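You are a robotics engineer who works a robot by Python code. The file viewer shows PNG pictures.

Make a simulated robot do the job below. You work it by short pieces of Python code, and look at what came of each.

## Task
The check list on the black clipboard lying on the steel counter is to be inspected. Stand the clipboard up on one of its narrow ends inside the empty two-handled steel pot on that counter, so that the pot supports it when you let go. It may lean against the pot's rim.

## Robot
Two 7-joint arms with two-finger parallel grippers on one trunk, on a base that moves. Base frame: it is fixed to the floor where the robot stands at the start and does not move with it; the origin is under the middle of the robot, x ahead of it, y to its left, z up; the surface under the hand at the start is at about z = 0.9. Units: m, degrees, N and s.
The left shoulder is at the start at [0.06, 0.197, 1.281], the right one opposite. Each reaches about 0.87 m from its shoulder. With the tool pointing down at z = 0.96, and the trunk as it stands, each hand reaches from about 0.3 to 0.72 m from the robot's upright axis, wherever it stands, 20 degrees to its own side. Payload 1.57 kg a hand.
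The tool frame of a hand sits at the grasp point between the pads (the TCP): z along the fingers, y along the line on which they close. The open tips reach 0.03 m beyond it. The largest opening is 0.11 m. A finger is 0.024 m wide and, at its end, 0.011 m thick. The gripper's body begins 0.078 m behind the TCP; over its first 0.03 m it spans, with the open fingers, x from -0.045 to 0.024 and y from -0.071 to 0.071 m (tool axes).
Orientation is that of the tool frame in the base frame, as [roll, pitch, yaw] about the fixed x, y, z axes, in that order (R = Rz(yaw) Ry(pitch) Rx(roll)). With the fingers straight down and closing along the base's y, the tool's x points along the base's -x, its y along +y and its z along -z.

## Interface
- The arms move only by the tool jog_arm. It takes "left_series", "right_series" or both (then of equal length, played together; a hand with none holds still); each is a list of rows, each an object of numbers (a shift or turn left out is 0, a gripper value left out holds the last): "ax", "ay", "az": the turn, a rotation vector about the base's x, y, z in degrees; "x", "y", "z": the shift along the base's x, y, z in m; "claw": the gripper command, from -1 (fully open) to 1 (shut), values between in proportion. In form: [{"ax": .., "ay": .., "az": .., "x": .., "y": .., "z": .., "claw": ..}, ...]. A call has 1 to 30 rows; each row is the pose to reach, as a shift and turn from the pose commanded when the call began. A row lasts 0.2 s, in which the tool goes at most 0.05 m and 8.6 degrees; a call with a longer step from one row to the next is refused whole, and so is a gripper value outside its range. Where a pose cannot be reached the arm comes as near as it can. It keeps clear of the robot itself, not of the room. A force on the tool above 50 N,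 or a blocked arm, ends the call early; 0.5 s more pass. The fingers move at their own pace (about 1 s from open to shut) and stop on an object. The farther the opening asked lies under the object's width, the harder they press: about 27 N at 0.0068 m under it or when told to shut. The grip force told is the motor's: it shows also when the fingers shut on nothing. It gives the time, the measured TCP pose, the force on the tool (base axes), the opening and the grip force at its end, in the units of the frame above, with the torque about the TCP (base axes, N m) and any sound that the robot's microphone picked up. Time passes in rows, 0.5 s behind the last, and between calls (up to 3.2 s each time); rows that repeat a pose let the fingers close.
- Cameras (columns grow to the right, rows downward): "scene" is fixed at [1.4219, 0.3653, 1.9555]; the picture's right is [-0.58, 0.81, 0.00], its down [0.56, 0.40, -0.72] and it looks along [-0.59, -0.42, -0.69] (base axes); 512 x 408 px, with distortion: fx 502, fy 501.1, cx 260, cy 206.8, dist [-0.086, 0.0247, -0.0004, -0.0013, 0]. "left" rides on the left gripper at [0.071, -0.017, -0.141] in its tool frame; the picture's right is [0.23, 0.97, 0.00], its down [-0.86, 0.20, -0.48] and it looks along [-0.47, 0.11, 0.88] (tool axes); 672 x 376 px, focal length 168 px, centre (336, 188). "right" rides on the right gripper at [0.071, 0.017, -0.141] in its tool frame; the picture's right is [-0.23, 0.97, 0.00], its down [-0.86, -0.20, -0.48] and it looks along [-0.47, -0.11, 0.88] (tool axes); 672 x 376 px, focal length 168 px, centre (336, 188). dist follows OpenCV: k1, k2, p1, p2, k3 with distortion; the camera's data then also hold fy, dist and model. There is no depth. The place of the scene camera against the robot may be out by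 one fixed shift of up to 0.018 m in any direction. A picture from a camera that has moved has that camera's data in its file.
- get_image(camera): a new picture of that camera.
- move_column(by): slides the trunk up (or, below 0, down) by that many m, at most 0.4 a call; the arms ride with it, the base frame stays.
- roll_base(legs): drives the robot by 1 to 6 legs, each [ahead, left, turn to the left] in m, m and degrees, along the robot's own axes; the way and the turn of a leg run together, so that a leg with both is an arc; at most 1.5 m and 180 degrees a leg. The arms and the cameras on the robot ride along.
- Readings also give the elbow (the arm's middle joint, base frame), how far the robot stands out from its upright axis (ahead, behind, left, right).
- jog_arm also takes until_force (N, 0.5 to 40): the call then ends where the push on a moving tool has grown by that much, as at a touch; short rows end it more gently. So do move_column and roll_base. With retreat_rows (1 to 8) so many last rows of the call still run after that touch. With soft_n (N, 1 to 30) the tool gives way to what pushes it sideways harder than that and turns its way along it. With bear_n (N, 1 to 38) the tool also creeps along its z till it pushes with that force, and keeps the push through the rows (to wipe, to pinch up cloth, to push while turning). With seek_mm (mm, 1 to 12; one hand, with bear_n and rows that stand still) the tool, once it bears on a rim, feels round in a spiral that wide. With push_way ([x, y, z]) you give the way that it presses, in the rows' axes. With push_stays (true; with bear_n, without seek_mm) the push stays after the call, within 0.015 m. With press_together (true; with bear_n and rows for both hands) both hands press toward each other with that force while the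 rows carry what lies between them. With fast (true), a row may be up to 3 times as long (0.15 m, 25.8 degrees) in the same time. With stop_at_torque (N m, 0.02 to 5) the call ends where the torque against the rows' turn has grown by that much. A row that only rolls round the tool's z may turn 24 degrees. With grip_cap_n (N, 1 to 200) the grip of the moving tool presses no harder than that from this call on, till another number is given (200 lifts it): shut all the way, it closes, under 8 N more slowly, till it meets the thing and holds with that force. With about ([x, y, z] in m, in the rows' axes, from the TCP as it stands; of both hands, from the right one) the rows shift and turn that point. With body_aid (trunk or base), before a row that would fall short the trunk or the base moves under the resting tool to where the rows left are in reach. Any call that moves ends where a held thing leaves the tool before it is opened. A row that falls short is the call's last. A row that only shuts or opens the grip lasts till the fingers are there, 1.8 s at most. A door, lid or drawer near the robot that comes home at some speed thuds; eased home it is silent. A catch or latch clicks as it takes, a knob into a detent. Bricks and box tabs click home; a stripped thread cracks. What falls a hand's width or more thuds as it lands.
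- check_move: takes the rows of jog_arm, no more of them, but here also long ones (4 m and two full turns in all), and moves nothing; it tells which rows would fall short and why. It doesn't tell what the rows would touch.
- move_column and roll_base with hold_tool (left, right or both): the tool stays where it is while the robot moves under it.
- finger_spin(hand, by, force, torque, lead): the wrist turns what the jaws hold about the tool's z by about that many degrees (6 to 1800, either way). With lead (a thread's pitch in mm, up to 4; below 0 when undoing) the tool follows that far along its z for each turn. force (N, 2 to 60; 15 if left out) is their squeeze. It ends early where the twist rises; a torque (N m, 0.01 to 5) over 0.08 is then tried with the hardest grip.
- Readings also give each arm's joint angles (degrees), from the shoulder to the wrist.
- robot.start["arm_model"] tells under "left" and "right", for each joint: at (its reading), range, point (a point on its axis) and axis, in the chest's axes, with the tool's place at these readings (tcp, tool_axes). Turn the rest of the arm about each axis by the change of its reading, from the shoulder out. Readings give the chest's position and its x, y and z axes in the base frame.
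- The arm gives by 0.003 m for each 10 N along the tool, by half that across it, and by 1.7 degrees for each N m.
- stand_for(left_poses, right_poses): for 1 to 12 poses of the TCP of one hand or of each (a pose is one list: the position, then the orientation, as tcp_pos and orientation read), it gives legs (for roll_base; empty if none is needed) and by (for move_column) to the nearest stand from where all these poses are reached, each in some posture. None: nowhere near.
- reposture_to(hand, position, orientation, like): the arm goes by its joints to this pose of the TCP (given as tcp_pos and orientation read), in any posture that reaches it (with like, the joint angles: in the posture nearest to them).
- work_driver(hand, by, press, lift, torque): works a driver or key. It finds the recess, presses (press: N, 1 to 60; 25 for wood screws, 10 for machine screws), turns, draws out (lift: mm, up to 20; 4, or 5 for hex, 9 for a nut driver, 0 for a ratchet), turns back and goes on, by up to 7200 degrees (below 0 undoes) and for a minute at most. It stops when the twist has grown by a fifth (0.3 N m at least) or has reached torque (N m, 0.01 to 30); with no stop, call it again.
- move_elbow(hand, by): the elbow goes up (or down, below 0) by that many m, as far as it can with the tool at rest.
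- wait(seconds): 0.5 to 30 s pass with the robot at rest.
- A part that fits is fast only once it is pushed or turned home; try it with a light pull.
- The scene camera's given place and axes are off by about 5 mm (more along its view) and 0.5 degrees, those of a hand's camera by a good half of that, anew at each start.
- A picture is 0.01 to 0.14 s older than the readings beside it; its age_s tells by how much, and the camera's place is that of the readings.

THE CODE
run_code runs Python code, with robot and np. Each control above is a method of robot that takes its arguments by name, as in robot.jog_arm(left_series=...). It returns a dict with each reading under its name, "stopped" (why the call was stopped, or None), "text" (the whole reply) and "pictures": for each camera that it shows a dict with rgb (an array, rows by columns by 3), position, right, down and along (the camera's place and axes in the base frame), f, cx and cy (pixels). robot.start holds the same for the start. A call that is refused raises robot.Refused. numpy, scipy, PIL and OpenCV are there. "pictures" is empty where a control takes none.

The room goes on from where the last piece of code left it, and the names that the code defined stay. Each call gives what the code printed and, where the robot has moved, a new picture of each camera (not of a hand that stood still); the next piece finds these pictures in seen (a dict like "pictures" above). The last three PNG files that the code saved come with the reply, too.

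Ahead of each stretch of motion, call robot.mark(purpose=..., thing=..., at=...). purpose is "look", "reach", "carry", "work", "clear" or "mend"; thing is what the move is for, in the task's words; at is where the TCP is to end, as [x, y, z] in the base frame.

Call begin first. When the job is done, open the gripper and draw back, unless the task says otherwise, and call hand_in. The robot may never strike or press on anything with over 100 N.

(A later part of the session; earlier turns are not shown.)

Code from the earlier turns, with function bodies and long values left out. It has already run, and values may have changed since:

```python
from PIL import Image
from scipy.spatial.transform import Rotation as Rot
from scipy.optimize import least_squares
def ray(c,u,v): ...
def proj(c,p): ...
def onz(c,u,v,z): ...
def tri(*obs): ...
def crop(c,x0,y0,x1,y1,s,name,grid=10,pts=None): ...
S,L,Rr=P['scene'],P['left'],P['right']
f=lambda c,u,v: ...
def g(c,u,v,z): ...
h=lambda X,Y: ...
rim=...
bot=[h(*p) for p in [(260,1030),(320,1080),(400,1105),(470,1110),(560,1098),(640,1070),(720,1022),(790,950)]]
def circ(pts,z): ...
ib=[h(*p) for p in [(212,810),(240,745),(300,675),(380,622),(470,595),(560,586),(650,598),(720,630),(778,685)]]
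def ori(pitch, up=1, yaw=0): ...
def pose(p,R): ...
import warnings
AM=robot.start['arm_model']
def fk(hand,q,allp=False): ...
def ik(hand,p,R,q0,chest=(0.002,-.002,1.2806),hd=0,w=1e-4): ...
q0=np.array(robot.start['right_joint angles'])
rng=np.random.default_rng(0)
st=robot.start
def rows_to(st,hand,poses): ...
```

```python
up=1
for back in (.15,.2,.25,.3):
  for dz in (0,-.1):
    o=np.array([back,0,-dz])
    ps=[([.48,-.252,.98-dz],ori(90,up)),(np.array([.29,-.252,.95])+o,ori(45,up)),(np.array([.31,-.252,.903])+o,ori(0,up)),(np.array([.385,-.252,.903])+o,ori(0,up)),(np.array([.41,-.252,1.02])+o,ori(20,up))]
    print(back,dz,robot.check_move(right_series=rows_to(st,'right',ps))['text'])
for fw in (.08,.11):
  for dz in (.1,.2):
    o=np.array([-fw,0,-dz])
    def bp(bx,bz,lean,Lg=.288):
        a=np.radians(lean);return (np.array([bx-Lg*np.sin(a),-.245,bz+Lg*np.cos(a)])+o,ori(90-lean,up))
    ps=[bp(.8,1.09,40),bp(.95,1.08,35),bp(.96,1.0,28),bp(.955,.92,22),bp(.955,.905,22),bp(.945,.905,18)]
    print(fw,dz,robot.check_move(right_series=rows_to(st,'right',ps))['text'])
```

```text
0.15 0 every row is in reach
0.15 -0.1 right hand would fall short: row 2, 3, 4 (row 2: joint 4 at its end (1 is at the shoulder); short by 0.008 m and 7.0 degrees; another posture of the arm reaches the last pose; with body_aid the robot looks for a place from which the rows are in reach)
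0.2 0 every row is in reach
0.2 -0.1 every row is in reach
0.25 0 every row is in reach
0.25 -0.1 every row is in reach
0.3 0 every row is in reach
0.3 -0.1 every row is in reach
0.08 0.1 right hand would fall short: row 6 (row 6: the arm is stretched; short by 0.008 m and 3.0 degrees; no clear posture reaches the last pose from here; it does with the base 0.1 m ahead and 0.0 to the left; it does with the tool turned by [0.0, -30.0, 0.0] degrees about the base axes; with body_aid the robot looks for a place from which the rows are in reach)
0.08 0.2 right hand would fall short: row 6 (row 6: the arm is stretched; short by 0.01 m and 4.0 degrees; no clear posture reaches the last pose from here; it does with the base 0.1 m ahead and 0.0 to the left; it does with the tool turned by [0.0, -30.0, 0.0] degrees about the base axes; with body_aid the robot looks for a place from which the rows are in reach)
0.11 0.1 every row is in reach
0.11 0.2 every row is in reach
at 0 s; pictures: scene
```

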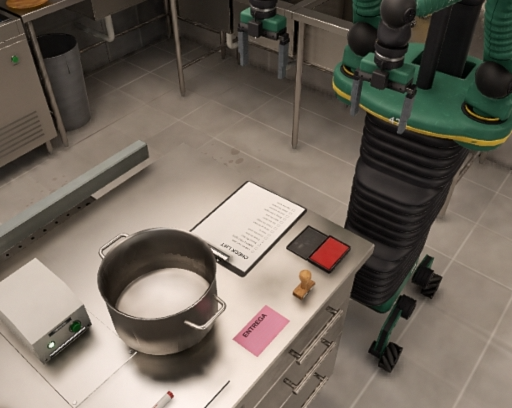

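```python
from scipy.interpolate import PchipInterpolator
from scipy.spatial.transform import Slerp
def cur(st,hand='right'): return np.array(st[hand+'_tcp_pos']),Rot.from_euler('xyz',st[hand+'_orientation'],degrees=True)
def path(start,wps,vs=.042,va=7.5,nmin=2):
    ps=np.array([start[0]]+[np.array(w[0],float) for w in wps]); Rs=Rot.concatenate([start[1]]+[w[1] for w in wps])
    d=[max(np.linalg.norm(ps[i+1]-ps[i])/vs,np.degrees((Rs[i+1]*Rs[i].inv()).magnitude())/va,1e-3) for i in range(len(wps))]
    s=np.r_[0,np.cumsum(d)]; pi=PchipInterpolator(s,ps); sl=Slerp(s,Rs)
    n=max(nmin,int(np.ceil(s[-1]))+1)
    while True:
        w=np.ones(n); w[0]=w[-1]=.5
        u=np.clip(np.r_[0,np.cumsum(w)]/w.sum()*s[-1],0,s[-1]); p=pi(u);R=sl(u)
        if np.linalg.norm(np.diff(p,axis=0),axis=1).max()<.048 and np.degrees((R[1:]*R[:-1].inv()).magnitude()).max()<8.3: break
        n+=1
    return [(p[i],R[i]) for i in range(1,n+1)]
def mkrows(st,wps,claw=None,**k):
    rows=rows_to(st,'right',path(cur(st),wps,**k))
    if claw is not None:
        for r in rows: r['claw']=claw
    return rows
def show(r):
    print('stopped',r['stopped']); print('\n'.join(l for l in r['text'].split('\n') if not l.startswith('left_')))
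tgt=[.555,-.252,.955]
rows=mkrows(st,[([.54,-.258,1.05],Rot.from_euler('z',15,degrees=True)*ori(90)),(tgt,ori(90))],claw=1)
print(len(rows),robot.check_move(right_series=rows)['text'])
robot.mark(purpose='reach',thing='black clipboard',at=tgt)
st=robot.jog_arm(right_series=rows); show(st)
```

```text
14 every row is in reach
stopped None
clock: 4.2
right_tcp_pos: [0.5538, -0.2509, 0.957]
right_orientation: [-179.9, 0.2, 89.9]
right_force: [-0.4, -0.5, -0.4]
right_moment: [0.0, -0.02, -0.02]
right_width: 0.0001
right_grip_force: 21.1
right_joint angles: [-7.4, 58.1, -19.9, 86.4, 26.5, 40.1, 65.9]
right_elbow: [0.3382, -0.1713, 1.419]
right joints allow a turn about the tool's z of: [120.0, -290.0]
trunk travel left (down, up): [-0.776, 0.214]
robot x, y, heading: [0.0027, -0.0018, -0.1]
stands out: [0.61, 0.289, 0.28, 0.301]
chest position: [0.0034, -0.0011, 1.2808]
chest axes: [[1.0, 0.0, -0.0024], [0.0, 1.0, 0.0006], [0.0024, -0.0006, 1.0]]
at 4 s; pictures: scene, right
```

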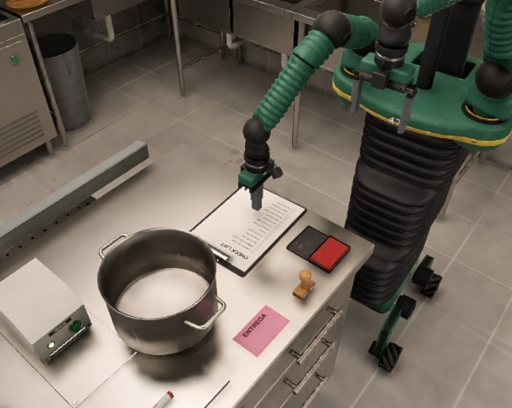

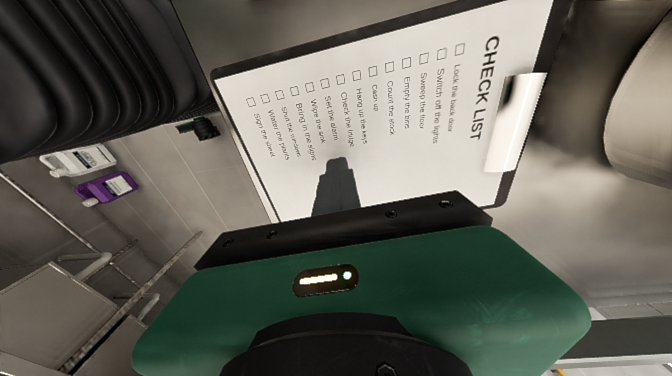

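```python
R1=seen['right'];S1=seen['scene']
crop(R1,170,0,672,250,3,'a.png',grid=20)
print(onz(R1,210,70,.904),onz(R1,279,222,.904),onz(R1,505,208,.904))
```

```text
[ 0.4592 -0.1324  0.904 ] [ 0.4512 -0.3192  0.904 ] [ 0.7679 -0.368   0.904 ]
at 4 s; pictures: a.png
```

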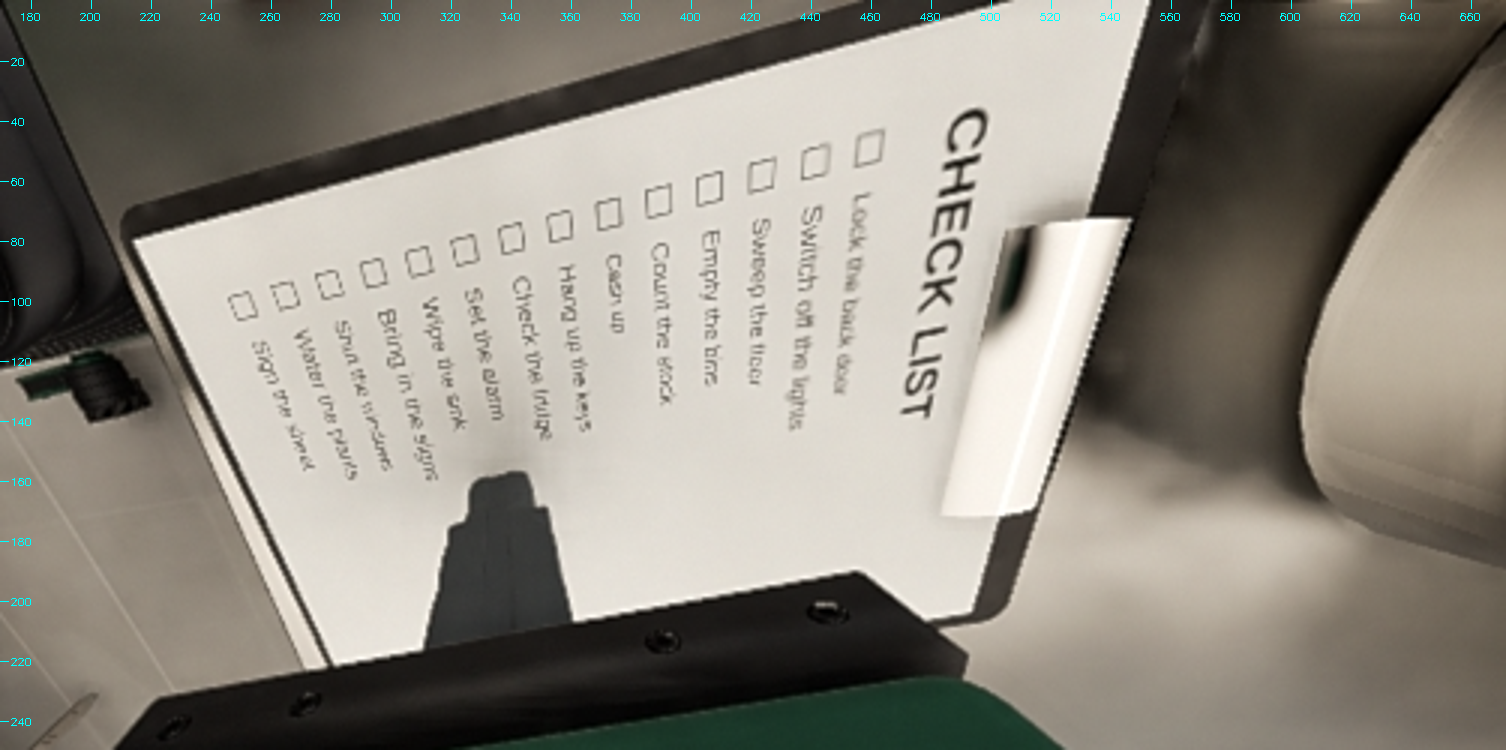

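```python
k=lambda X,Y,z:onz(R1,170+(X+.5)/3-.5,(Y+.5)/3-.5,z)
print('edge',k(28,5,.9),k(143,300,.9),k(302,668,.9))
print('board',k(121,235,.904),k(328,665,.904),k(145,198,.904),k(925,0,.904),k(1008,595,.904),k(1200,30,.904),k(960,625,.904))
print('pot',[k(*p,.9)[:2] for p in [(1495,35),(1420,140),(1350,250),(1305,370),(1303,440)]])
robot.mark(purpose='reach',thing='black clipboard',at=[.554,-.251,.934])
st=robot.jog_arm(right_series=[dict(z=-.004*i) for i in range(1,10)],until_force=3); show(st)
```

```text
edge [ 0.4591 -0.0838  0.9   ] [ 0.4497 -0.1556  0.9   ] [ 0.4358 -0.3197  0.9   ]
board [ 0.4556 -0.138   0.904 ] [ 0.4517 -0.318   0.904 ] [ 0.4684 -0.1311  0.904 ] [ 0.6973 -0.1405  0.904 ] [ 0.7648 -0.3504  0.904 ] [ 0.7718 -0.1641  0.904 ] [ 0.7471 -0.3631  0.904 ]
pot [array([ 0.8571, -0.184 ]), array([ 0.851 , -0.2062]), array([ 0.8462, -0.2342]), array([ 0.851 , -0.2737]), array([ 0.8636, -0.303 ])]
stopped stopped in row 7 (right hand): the force on the tool changed by as much as was asked; the commanded pose now lies on the row's line, as far along as the tool got
clock: 6.1
right_tcp_pos: [0.554, -0.2514, 0.9347]
right_orientation: [-179.8, 0.2, 89.9]
right_force: [0.0, 0.7, -0.1]
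right_moment: [0.02, 0.01, 0.01]
right_width: 0.0001
right_grip_force: 20.8
right_joint angles: [-6.8, 60.9, -19.0, 85.4, 27.2, 38.2, 65.5]
right_elbow: [0.3449, -0.1766, 1.4031]
right joints allow a turn about the tool's z of: [120.0, -290.0]
trunk travel left (down, up): [-0.776, 0.214]
robot x, y, heading: [0.0027, -0.0018, -0.1]
stands out: [0.61, 0.289, 0.28, 0.301]
chest position: [0.0037, -0.0012, 1.2807]
chest axes: [[1.0, 0.0, -0.0027], [0.0, 1.0, 0.0006], [0.0027, -0.0006, 1.0]]
stopped in row 7 (right hand): the force on the tool changed by as much as was asked; the commanded pose now lies on the row's line, as far along as the tool got
at 6 s; pictures: scene, right
```

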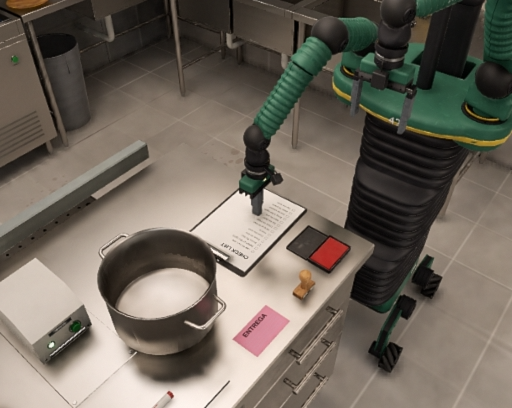

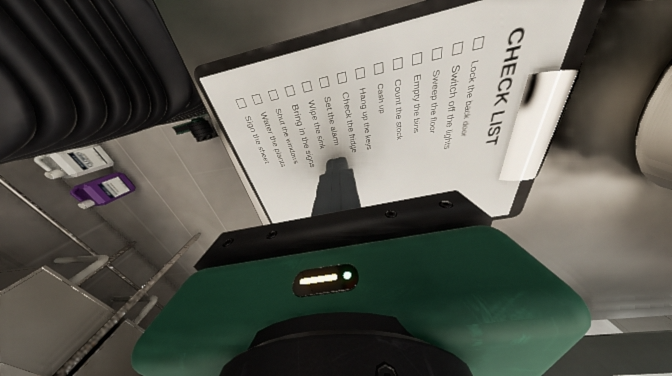

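```python
robot.mark(purpose='work',thing='black clipboard',at=[.464,-.250,.934])
xs=[0,0,.004,.012,.022,.033,.044,.055,.066,.077,.085,.09]
st=robot.jog_arm(right_series=[dict(x=-x,y=x*.02) for x in xs],bear_n=9); show(st)
```

```text
stopped None
clock: 8.9
right_tcp_pos: [0.4663, -0.2492, 0.9347]
right_orientation: [179.7, 0.2, 89.8]
right_force: [3.8, -0.7, 9.8]
right_moment: [0.06, -0.01, 0.0]
right_width: 0.0001
right_grip_force: 21.1
right_joint angles: [-5.0, 51.1, -14.6, 108.9, 29.7, 23.2, 58.3]
right_elbow: [0.3227, -0.1835, 1.451]
right joints allow a turn about the tool's z of: [140.0, -310.0]
trunk travel left (down, up): [-0.776, 0.214]
robot x, y, heading: [0.0027, -0.0018, -0.1]
stands out: [0.522, 0.289, 0.281, 0.301]
chest position: [0.0021, -0.0004, 1.2795]
chest axes: [[1.0, 0.0, -0.0017], [0.0, 1.0, 0.0], [0.0017, 0.0, 1.0]]
at 9 s; pictures: scene, right
```

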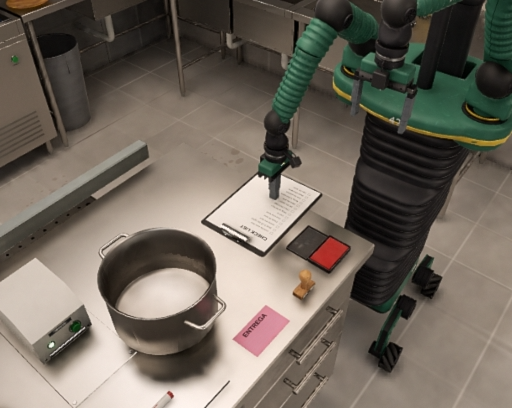

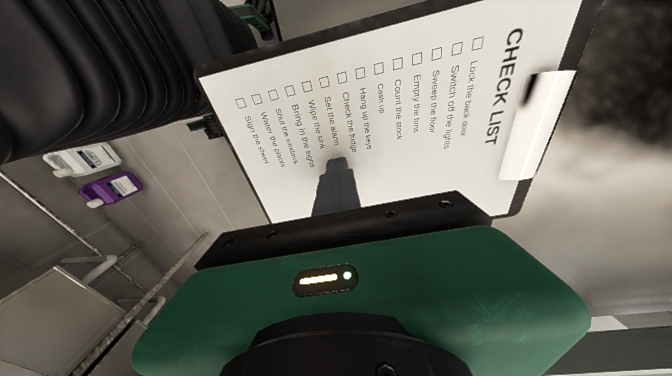

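```python
R2=seen['right'];S2=seen['scene']
print([onz(R2,*p,.904) for p in [(195,76),(268,224),(522,208)]])
robot.mark(purpose='reach',thing='black clipboard',at=[.32,-.248,.902])
rows=[dict(z=.008),dict(z=.028,x=-.003,ay=-2,claw=0),dict(z=.04,x=-.01,ay=-5,claw=0)]
st=robot.jog_arm(right_series=rows); print(st['stopped'],st['right_tcp_pos'],st['right_force'])
if st['stopped'] is None and st['right_tcp_pos'][2]>.96:
    st=robot.roll_base(legs=[[-.2,0,0]]); show(st)
    rows=mkrows(st,[([.32,-.248,.902],ori(0,1,-1.5))],claw=0)
    print(len(rows),robot.check_move(right_series=rows)['text'])
```

```text
[array([ 0.3699, -0.1353,  0.904 ]), array([ 0.3621, -0.2982,  0.904 ]), array([ 0.6783, -0.349 ,  0.904 ])]
None [0.4538, -0.2489, 0.9689] [-0.2, 0.0, 0.1]
stopped None
clock: 12.3
right_tcp_pos: [0.2527, -0.2504, 0.9692]
right_orientation: [175.1, 0.1, 89.9]
right_force: [0.4, 0.4, 0.4]
right_moment: [-0.01, 0.0, 0.02]
right_width: 0.0553
right_grip_force: 0.1
right_joint angles: [-3.3, 42.3, -12.8, 118.0, 30.7, 17.7, 55.2]
right_elbow: [0.0926, -0.1917, 1.4882]
trunk travel left (down, up): [-0.776, 0.214]
robot x, y, heading: [-0.2014, -0.0004, 0.0]
stands out: [0.504, 0.302, 0.28, 0.301]
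chest position: [-0.1976, -0.0, 1.2801]
chest axes: [[1.0, -0.0012, -0.0024], [0.0012, 1.0, 0.0006], [0.0024, -0.0007, 1.0]]
13 every row is in reach
at 12 s; pictures: scene, right, left
```

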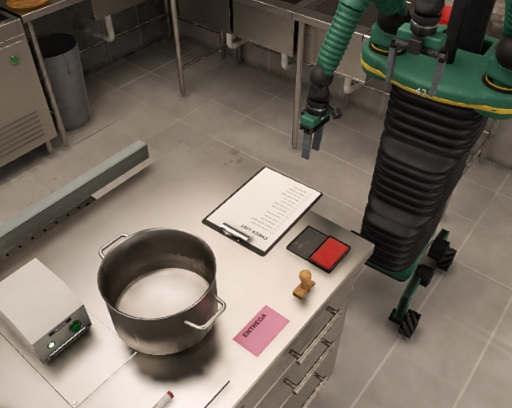

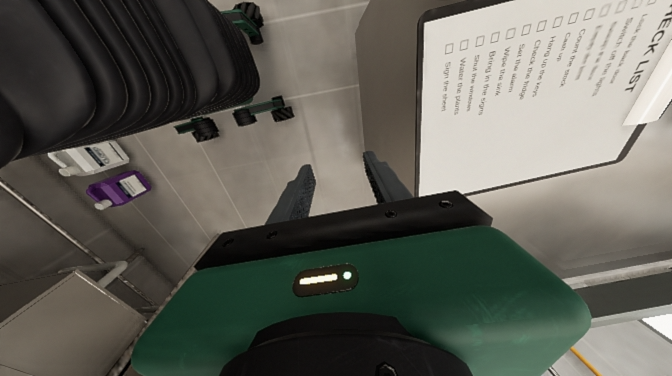

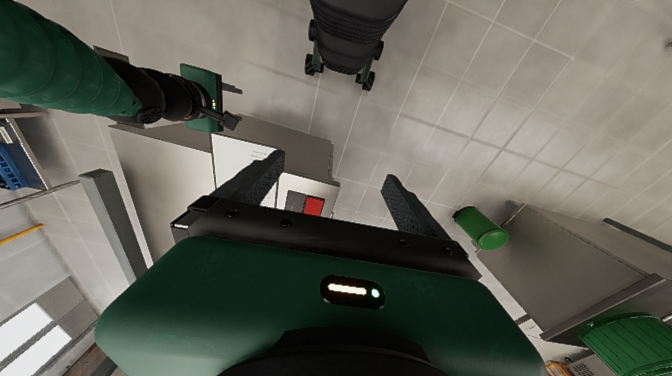

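```python
R3=seen['right'];S3=seen['scene']
print([onz(R3,*p,.904) for p in [(417,20),(415,196),(430,9),(480,195),(620,161)]])
G=ori(0,1,-2)
rows=mkrows(st,[([.315,-.244,.903],G)],claw=0)
print(len(rows),robot.check_move(right_series=rows)['text'])
robot.mark(purpose='reach',thing='black clipboard',at=[.315,-.244,.903])
st=robot.jog_arm(right_series=rows); show(st)
```

```text
[array([ 0.3636, -0.1358,  0.904 ]), array([ 0.3595, -0.3345,  0.904 ]), array([ 0.3759, -0.1306,  0.904 ]), array([ 0.4617, -0.3623,  0.904 ]), array([ 0.6729, -0.3621,  0.904 ])]
13 every row is in reach
stopped None
clock: 15.3
right_tcp_pos: [0.3142, -0.2438, 0.9036]
right_orientation: [90.1, -0.2, 88.0]
right_force: [-0.4, 0.4, -0.9]
right_moment: [-0.01, -0.01, 0.04]
right_width: 0.0553
right_grip_force: 0.1
right_joint angles: [39.9, 102.7, 18.2, 105.3, -40.5, -100.3, 58.2]
right_elbow: [0.0941, -0.3794, 1.1802]
right joints allow a turn about the tool's z of: [140.0, -250.0]
trunk travel left (down, up): [-0.776, 0.214]
robot x, y, heading: [-0.2013, -0.0004, 0.0]
stands out: [0.546, 0.302, 0.279, 0.459]
chest position: [-0.1985, -0.0013, 1.2794]
chest axes: [[1.0, -0.0012, -0.002], [0.0012, 1.0, 0.0012], [0.002, -0.0012, 1.0]]
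at 15 s; pictures: scene, right
```

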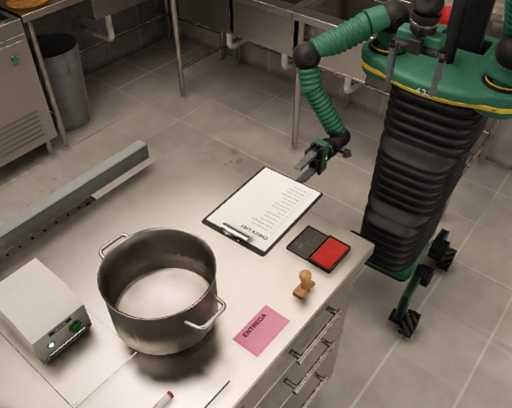

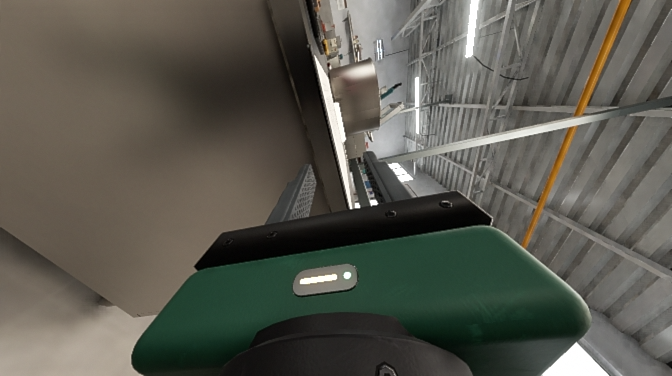

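```python
R4=seen['right']
th=np.linspace(0,2*np.pi,24,endpoint=False)
def ring(c,r,z): return [[c[0]+r*np.cos(t),c[1]+r*np.sin(t),z] for t in th]
pts=[[.364-(-.131-y)*.03,y,.902] for y in np.linspace(-.131,-.359,9)]+ring((.962,-.247),.135,1.05)+ring((.962,-.247),.135,.9)
crop(R4,280,30,420,220,7,'a.png',pts=pts)
```

```text
at 15 s; pictures: a.png
```

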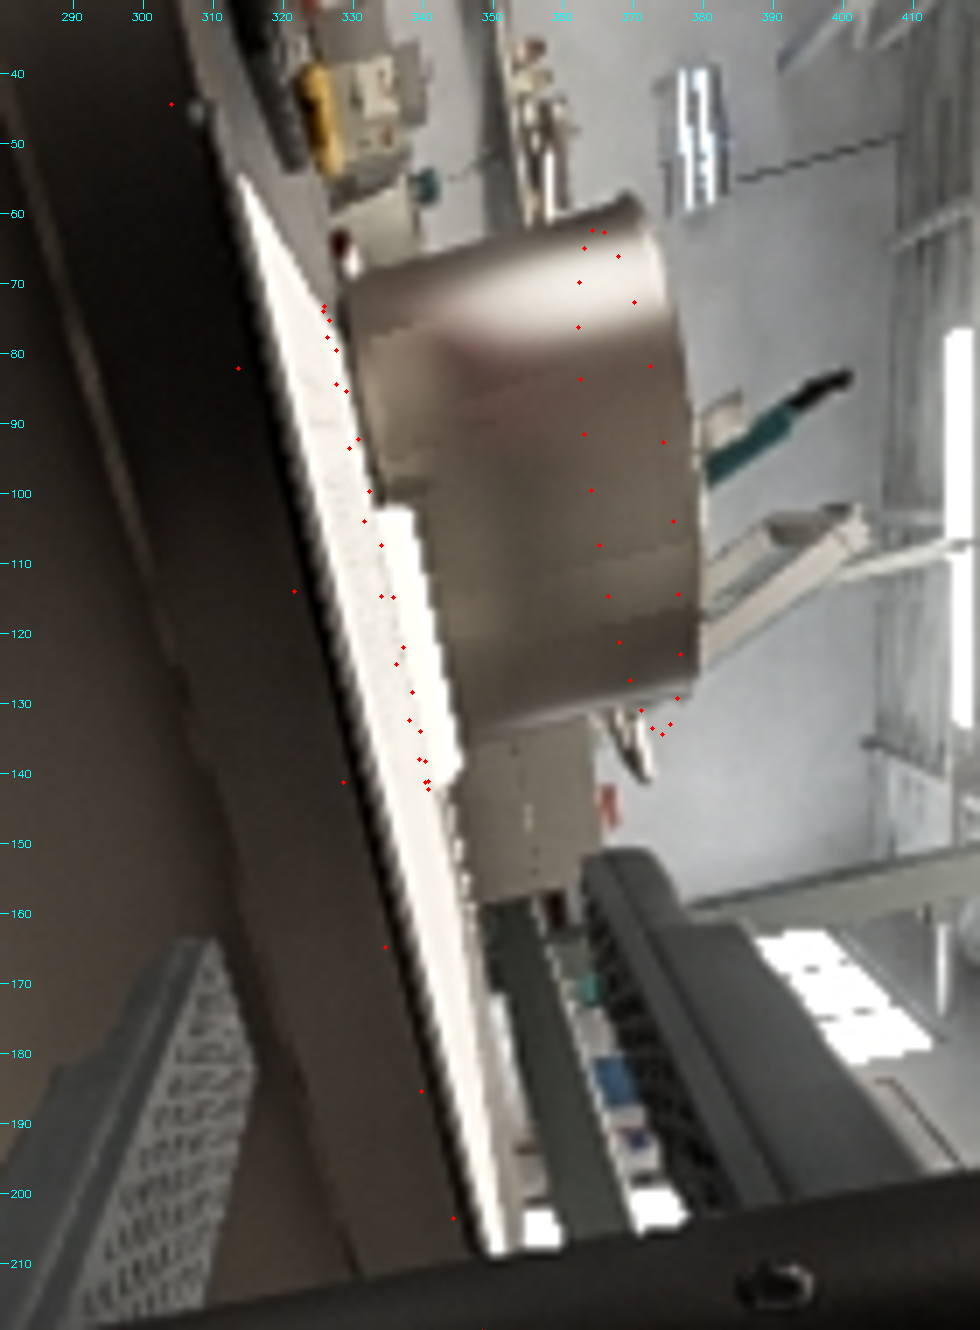

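```python
robot.mark(purpose='reach',thing='black clipboard',at=[.392,-.2465,.9025])
d=np.array([.392,-.2465,.9025])-cur(st)[0]
rows=[dict(x=d[0]*s,y=d[1]*s,z=d[2]*s,claw=c) for s,c in [(.15,0),(.45,0),(.75,.2),(.93,.4),(1,.5),(1,1)]]
st=robot.jog_arm(right_series=rows); show(st)
```

```text
stopped None
clock: 17.6
right_tcp_pos: [0.3951, -0.2471, 0.9009]
right_orientation: [90.1, -0.2, 87.9]
right_force: [0.7, -0.2, 0.8]
right_moment: [-0.09, -0.39, 0.02]
right_width: 0.0037
right_grip_force: 27.2
right_joint angles: [36.3, 101.9, 24.0, 93.1, -35.8, -88.4, 61.9]
right_elbow: [0.1075, -0.3603, 1.1872]
right joints allow a turn about the tool's z of: [140.0, -250.0]
trunk travel left (down, up): [-0.776, 0.214]
robot x, y, heading: [-0.2013, -0.0004, 0.0]
stands out: [0.626, 0.302, 0.279, 0.442]
chest position: [-0.1983, -0.0011, 1.2795]
chest axes: [[1.0, -0.0011, -0.0021], [0.0011, 1.0, 0.001], [0.0021, -0.001, 1.0]]
at 18 s; pictures: scene, right
```

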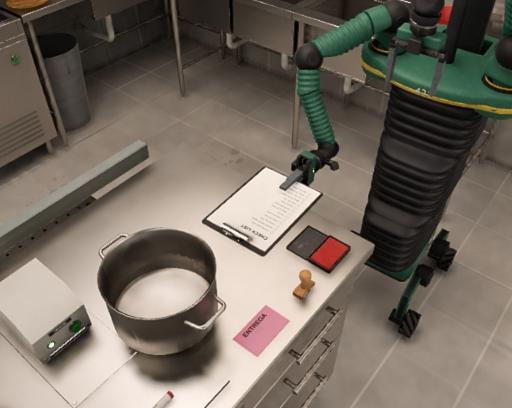

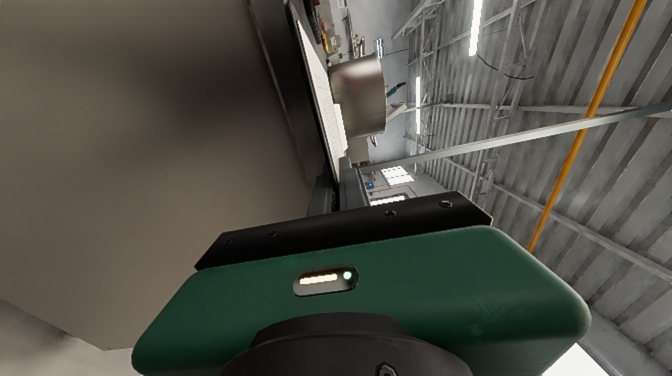

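```python
R5=seen['right'];S5=seen['scene'];stG=st
rows=mkrows(st,[([.396,-.247,.935],ori(2,1,-2)),([.48,-.243,1.228],ori(60,1,0))],vs=.03,va=5.5)
print(len(rows),robot.check_move(right_series=rows)['text'])
print([round(p[2]+.286*R.as_matrix()[2,2],3) for p,R in path(cur(st),[([.396,-.247,.935],ori(2,1,-2)),([.48,-.243,1.228],ori(60,1,0))],vs=.03,va=5.5)])
robot.mark(purpose='carry',thing='black clipboard',at=[.48,-.243,1.228])
st=robot.jog_arm(right_series=rows); show(st)
```

```text
13 every row is in reach
[np.float64(0.911), np.float64(0.926), np.float64(0.927), np.float64(0.929), np.float64(0.932), np.float64(0.935), np.float64(0.938), np.float64(0.943), np.float64(0.949), np.float64(0.956), np.float64(0.965), np.float64(0.975), np.float64(0.98)]
stopped None
clock: 20.9
right_tcp_pos: [0.4771, -0.2433, 1.2284]
right_orientation: [150.3, -0.1, 90.2]
right_force: [0.0, -0.6, -1.9]
right_moment: [0.04, 0.2, 0.01]
right_width: 0.0037
right_grip_force: 26.6
right_joint angles: [-12.5, 34.7, -26.8, 79.5, 28.0, 41.2, 67.0]
right_elbow: [0.0609, -0.169, 1.5199]
right joints allow a turn about the tool's z of: [120.0, -290.0]
trunk travel left (down, up): [-0.776, 0.214]
robot x, y, heading: [-0.2013, -0.0004, 0.0]
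stands out: [0.706, 0.302, 0.28, 0.292]
chest position: [-0.1987, -0.001, 1.2799]
chest axes: [[1.0, -0.0011, -0.0025], [0.0011, 1.0, 0.0007], [0.0025, -0.0007, 1.0]]
at 21 s; pictures: scene, right
```

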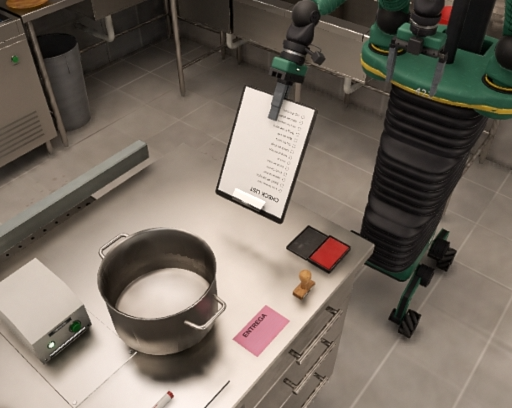

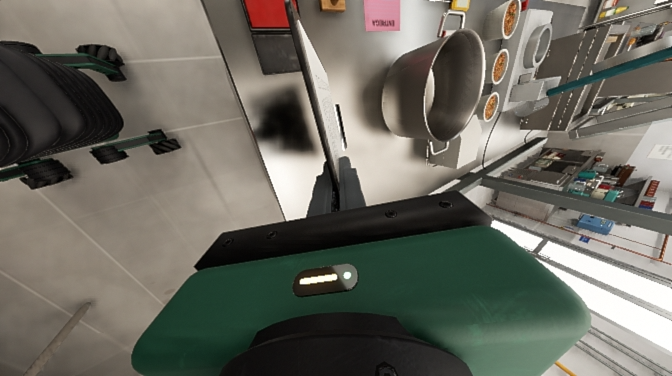

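```python
R6=seen['right'];S6=seen['scene'];st6=st
print('bar',tri(f(S,440,432),f(L,250,318),f(Rr,748,560)))
p,R=cur(st)
cb=[p+R.apply([sx*.114,0,z]) for sx in(1,-1) for z in(-.032,.286)]
pts=ring((.962,-.245),.135,1.05)
crop(R6,270,0,510,200,6,'a.png',pts=pts+cb)
crop(S6,190,60,340,240,6,'b.png',pts=cb+[p+R.apply([sx*.012,.013,.03]) for sx in(1,-1)])
```

```text
bar (array([ 0.5561, -0.6923,  0.9378]), [0.0319, 0.0178, 0.0162])
at 21 s; pictures: a.png, b.png
```

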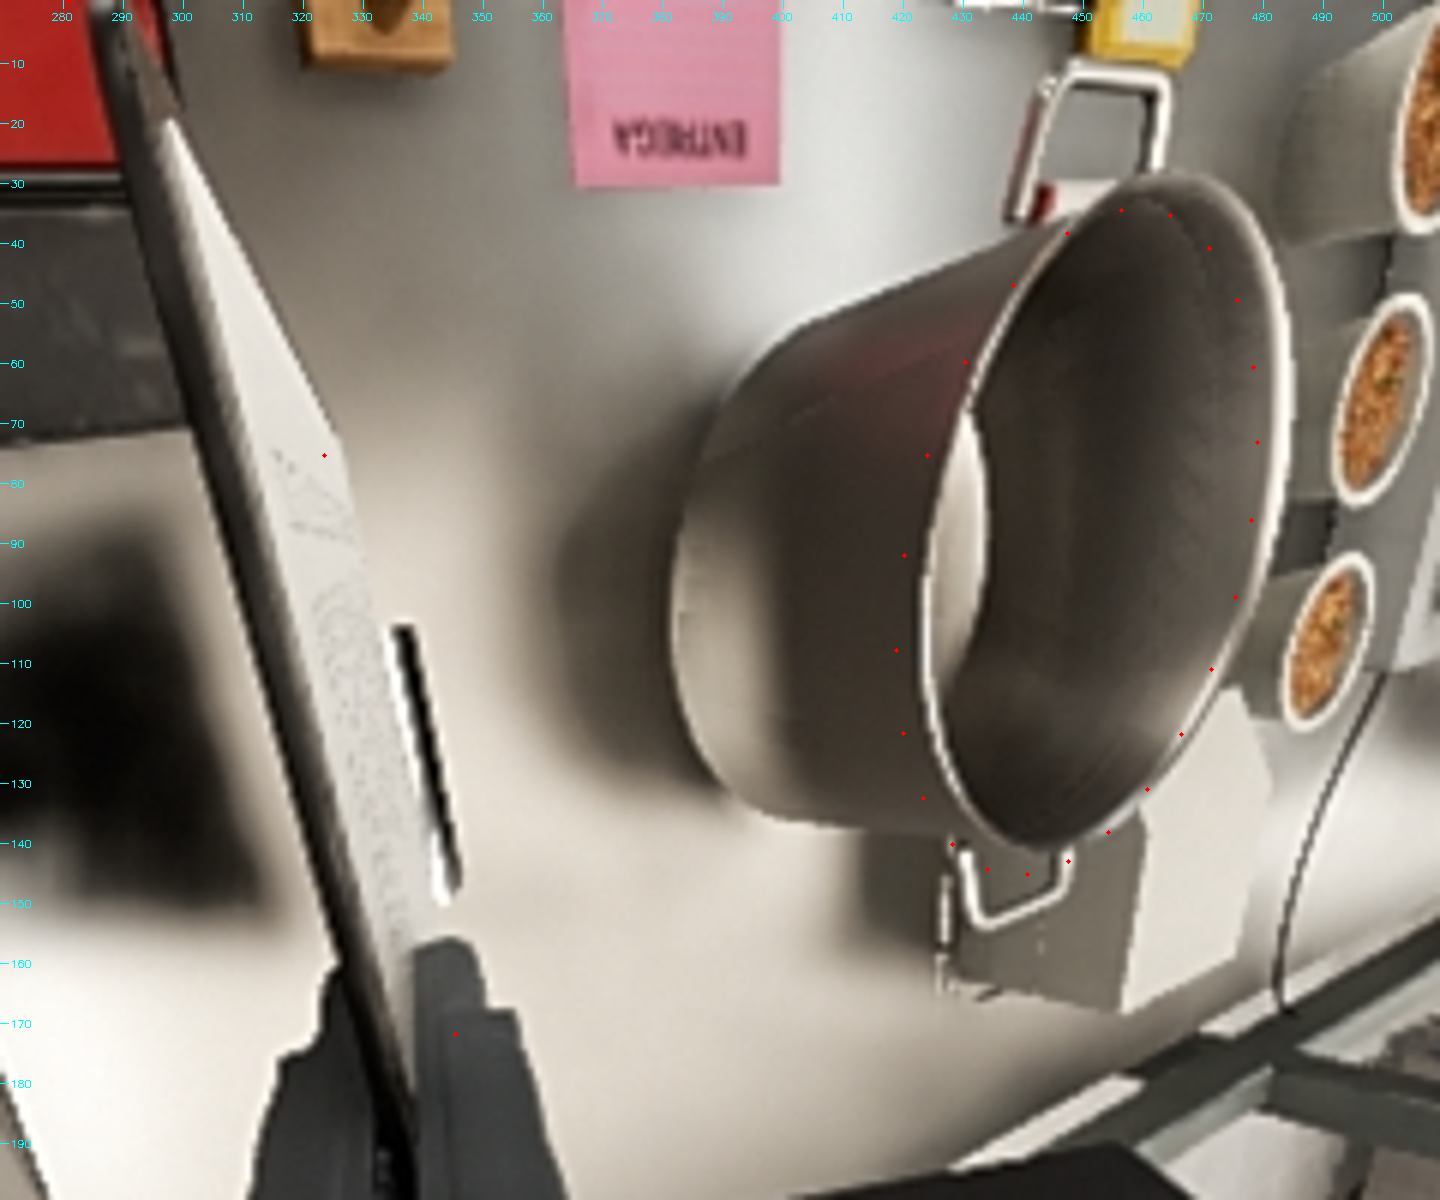

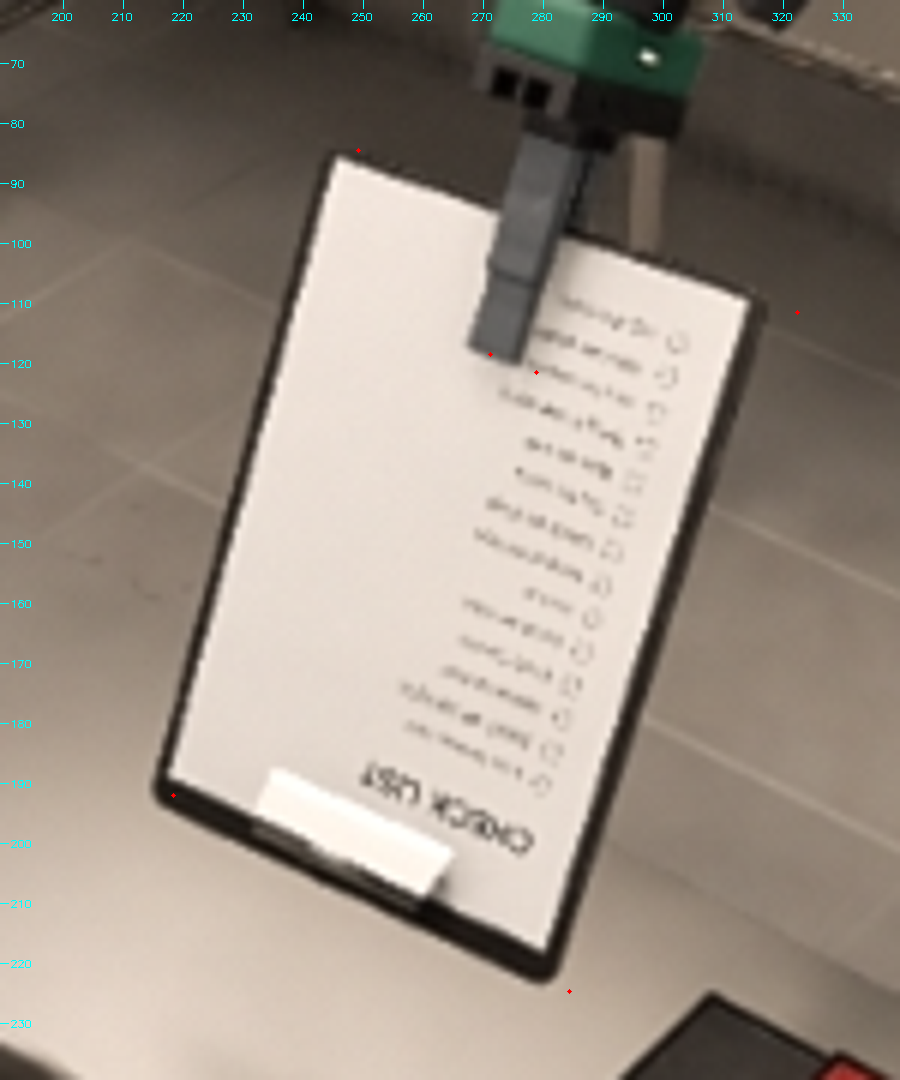

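```python
robot.mark(purpose='carry',thing='black clipboard',at=[.78,-.243,1.348])
st=robot.move_column(by=.12); print(st['stopped'],st['right_tcp_pos'],st['right_width'])
p,R=cur(st); low=p+R.apply([0,0,.286]); print(low)
if st['stopped'] is None and low[2]>1.085:
    st=robot.roll_base(legs=[[.305,0,0]]); show(st)
```

```text
None [0.4777, -0.2422, 1.3471] 0.0037
[ 0.6207 -0.242   1.0994]
stopped stopped in leg 1: the held thing left the tool; the commanded pose is now the measured one
clock: 25.1
right_tcp_pos: [0.5328, -0.2445, 1.351]
right_orientation: [149.5, 0.0, 90.1]
right_force: [0.7, 0.4, 0.5]
right_moment: [-0.01, -0.01, -0.02]
right_width: 0.0
right_grip_force: 21.3
right_joint angles: [-12.5, 34.5, -26.8, 80.0, 28.4, 40.4, 66.5]
right_elbow: [0.1203, -0.171, 1.6389]
trunk travel left (down, up): [-0.895, 0.095]
robot x, y, heading: [-0.1444, 0.0019, 0.1]
stands out: [0.699, 0.325, 0.299, 0.299]
chest position: [-0.1414, -0.0006, 1.3998]
chest axes: [[1.0, -0.001, 0.0011], [0.001, 1.0, 0.0004], [-0.0011, -0.0004, 1.0]]
heard: thud, thud
stopped in leg 1: the held thing left the tool; the commanded pose is now the measured one
at 25 s; pictures: scene, right, left
```

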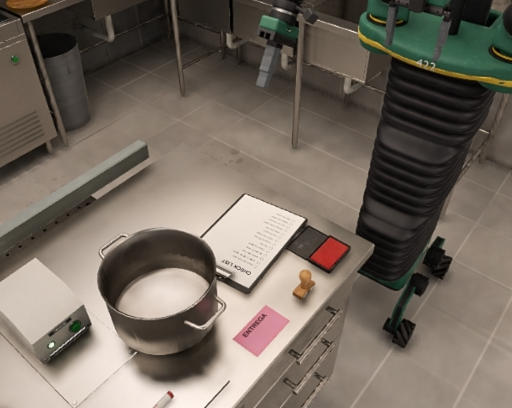

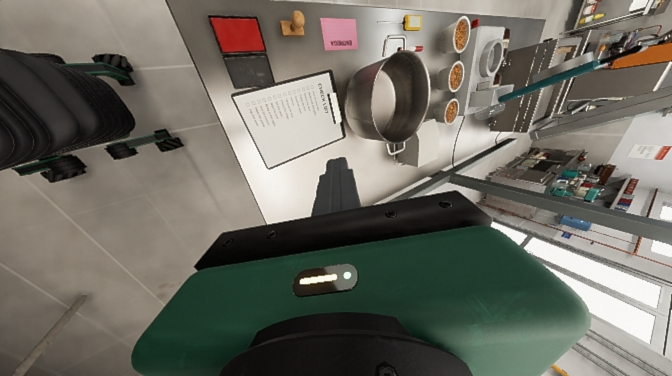

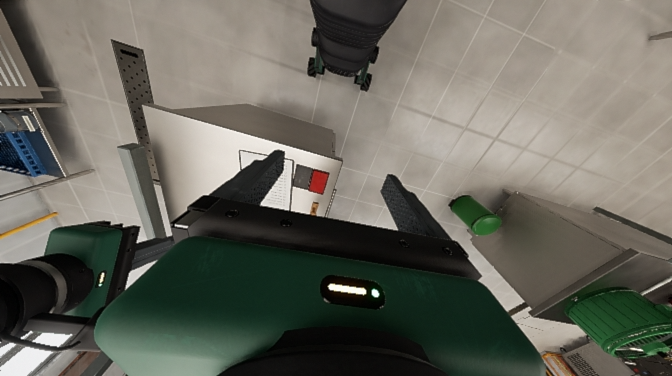

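```python
R7=seen['right'];S7=seen['scene'];L7=seen['left'];st7=st
crop(S7,180,170,380,320,7,'a.png')
crop(R7,190,0,450,190,6,'b.png')
d=np.abs(S7['rgb'].astype(int)-S['rgb'].astype(int)).max(2)
Image.fromarray(np.clip(d*3,0,255).astype('uint8')).resize((1024,816)).save('c.png')
```

```text
at 25 s; pictures: a.png, b.png, c.png
```

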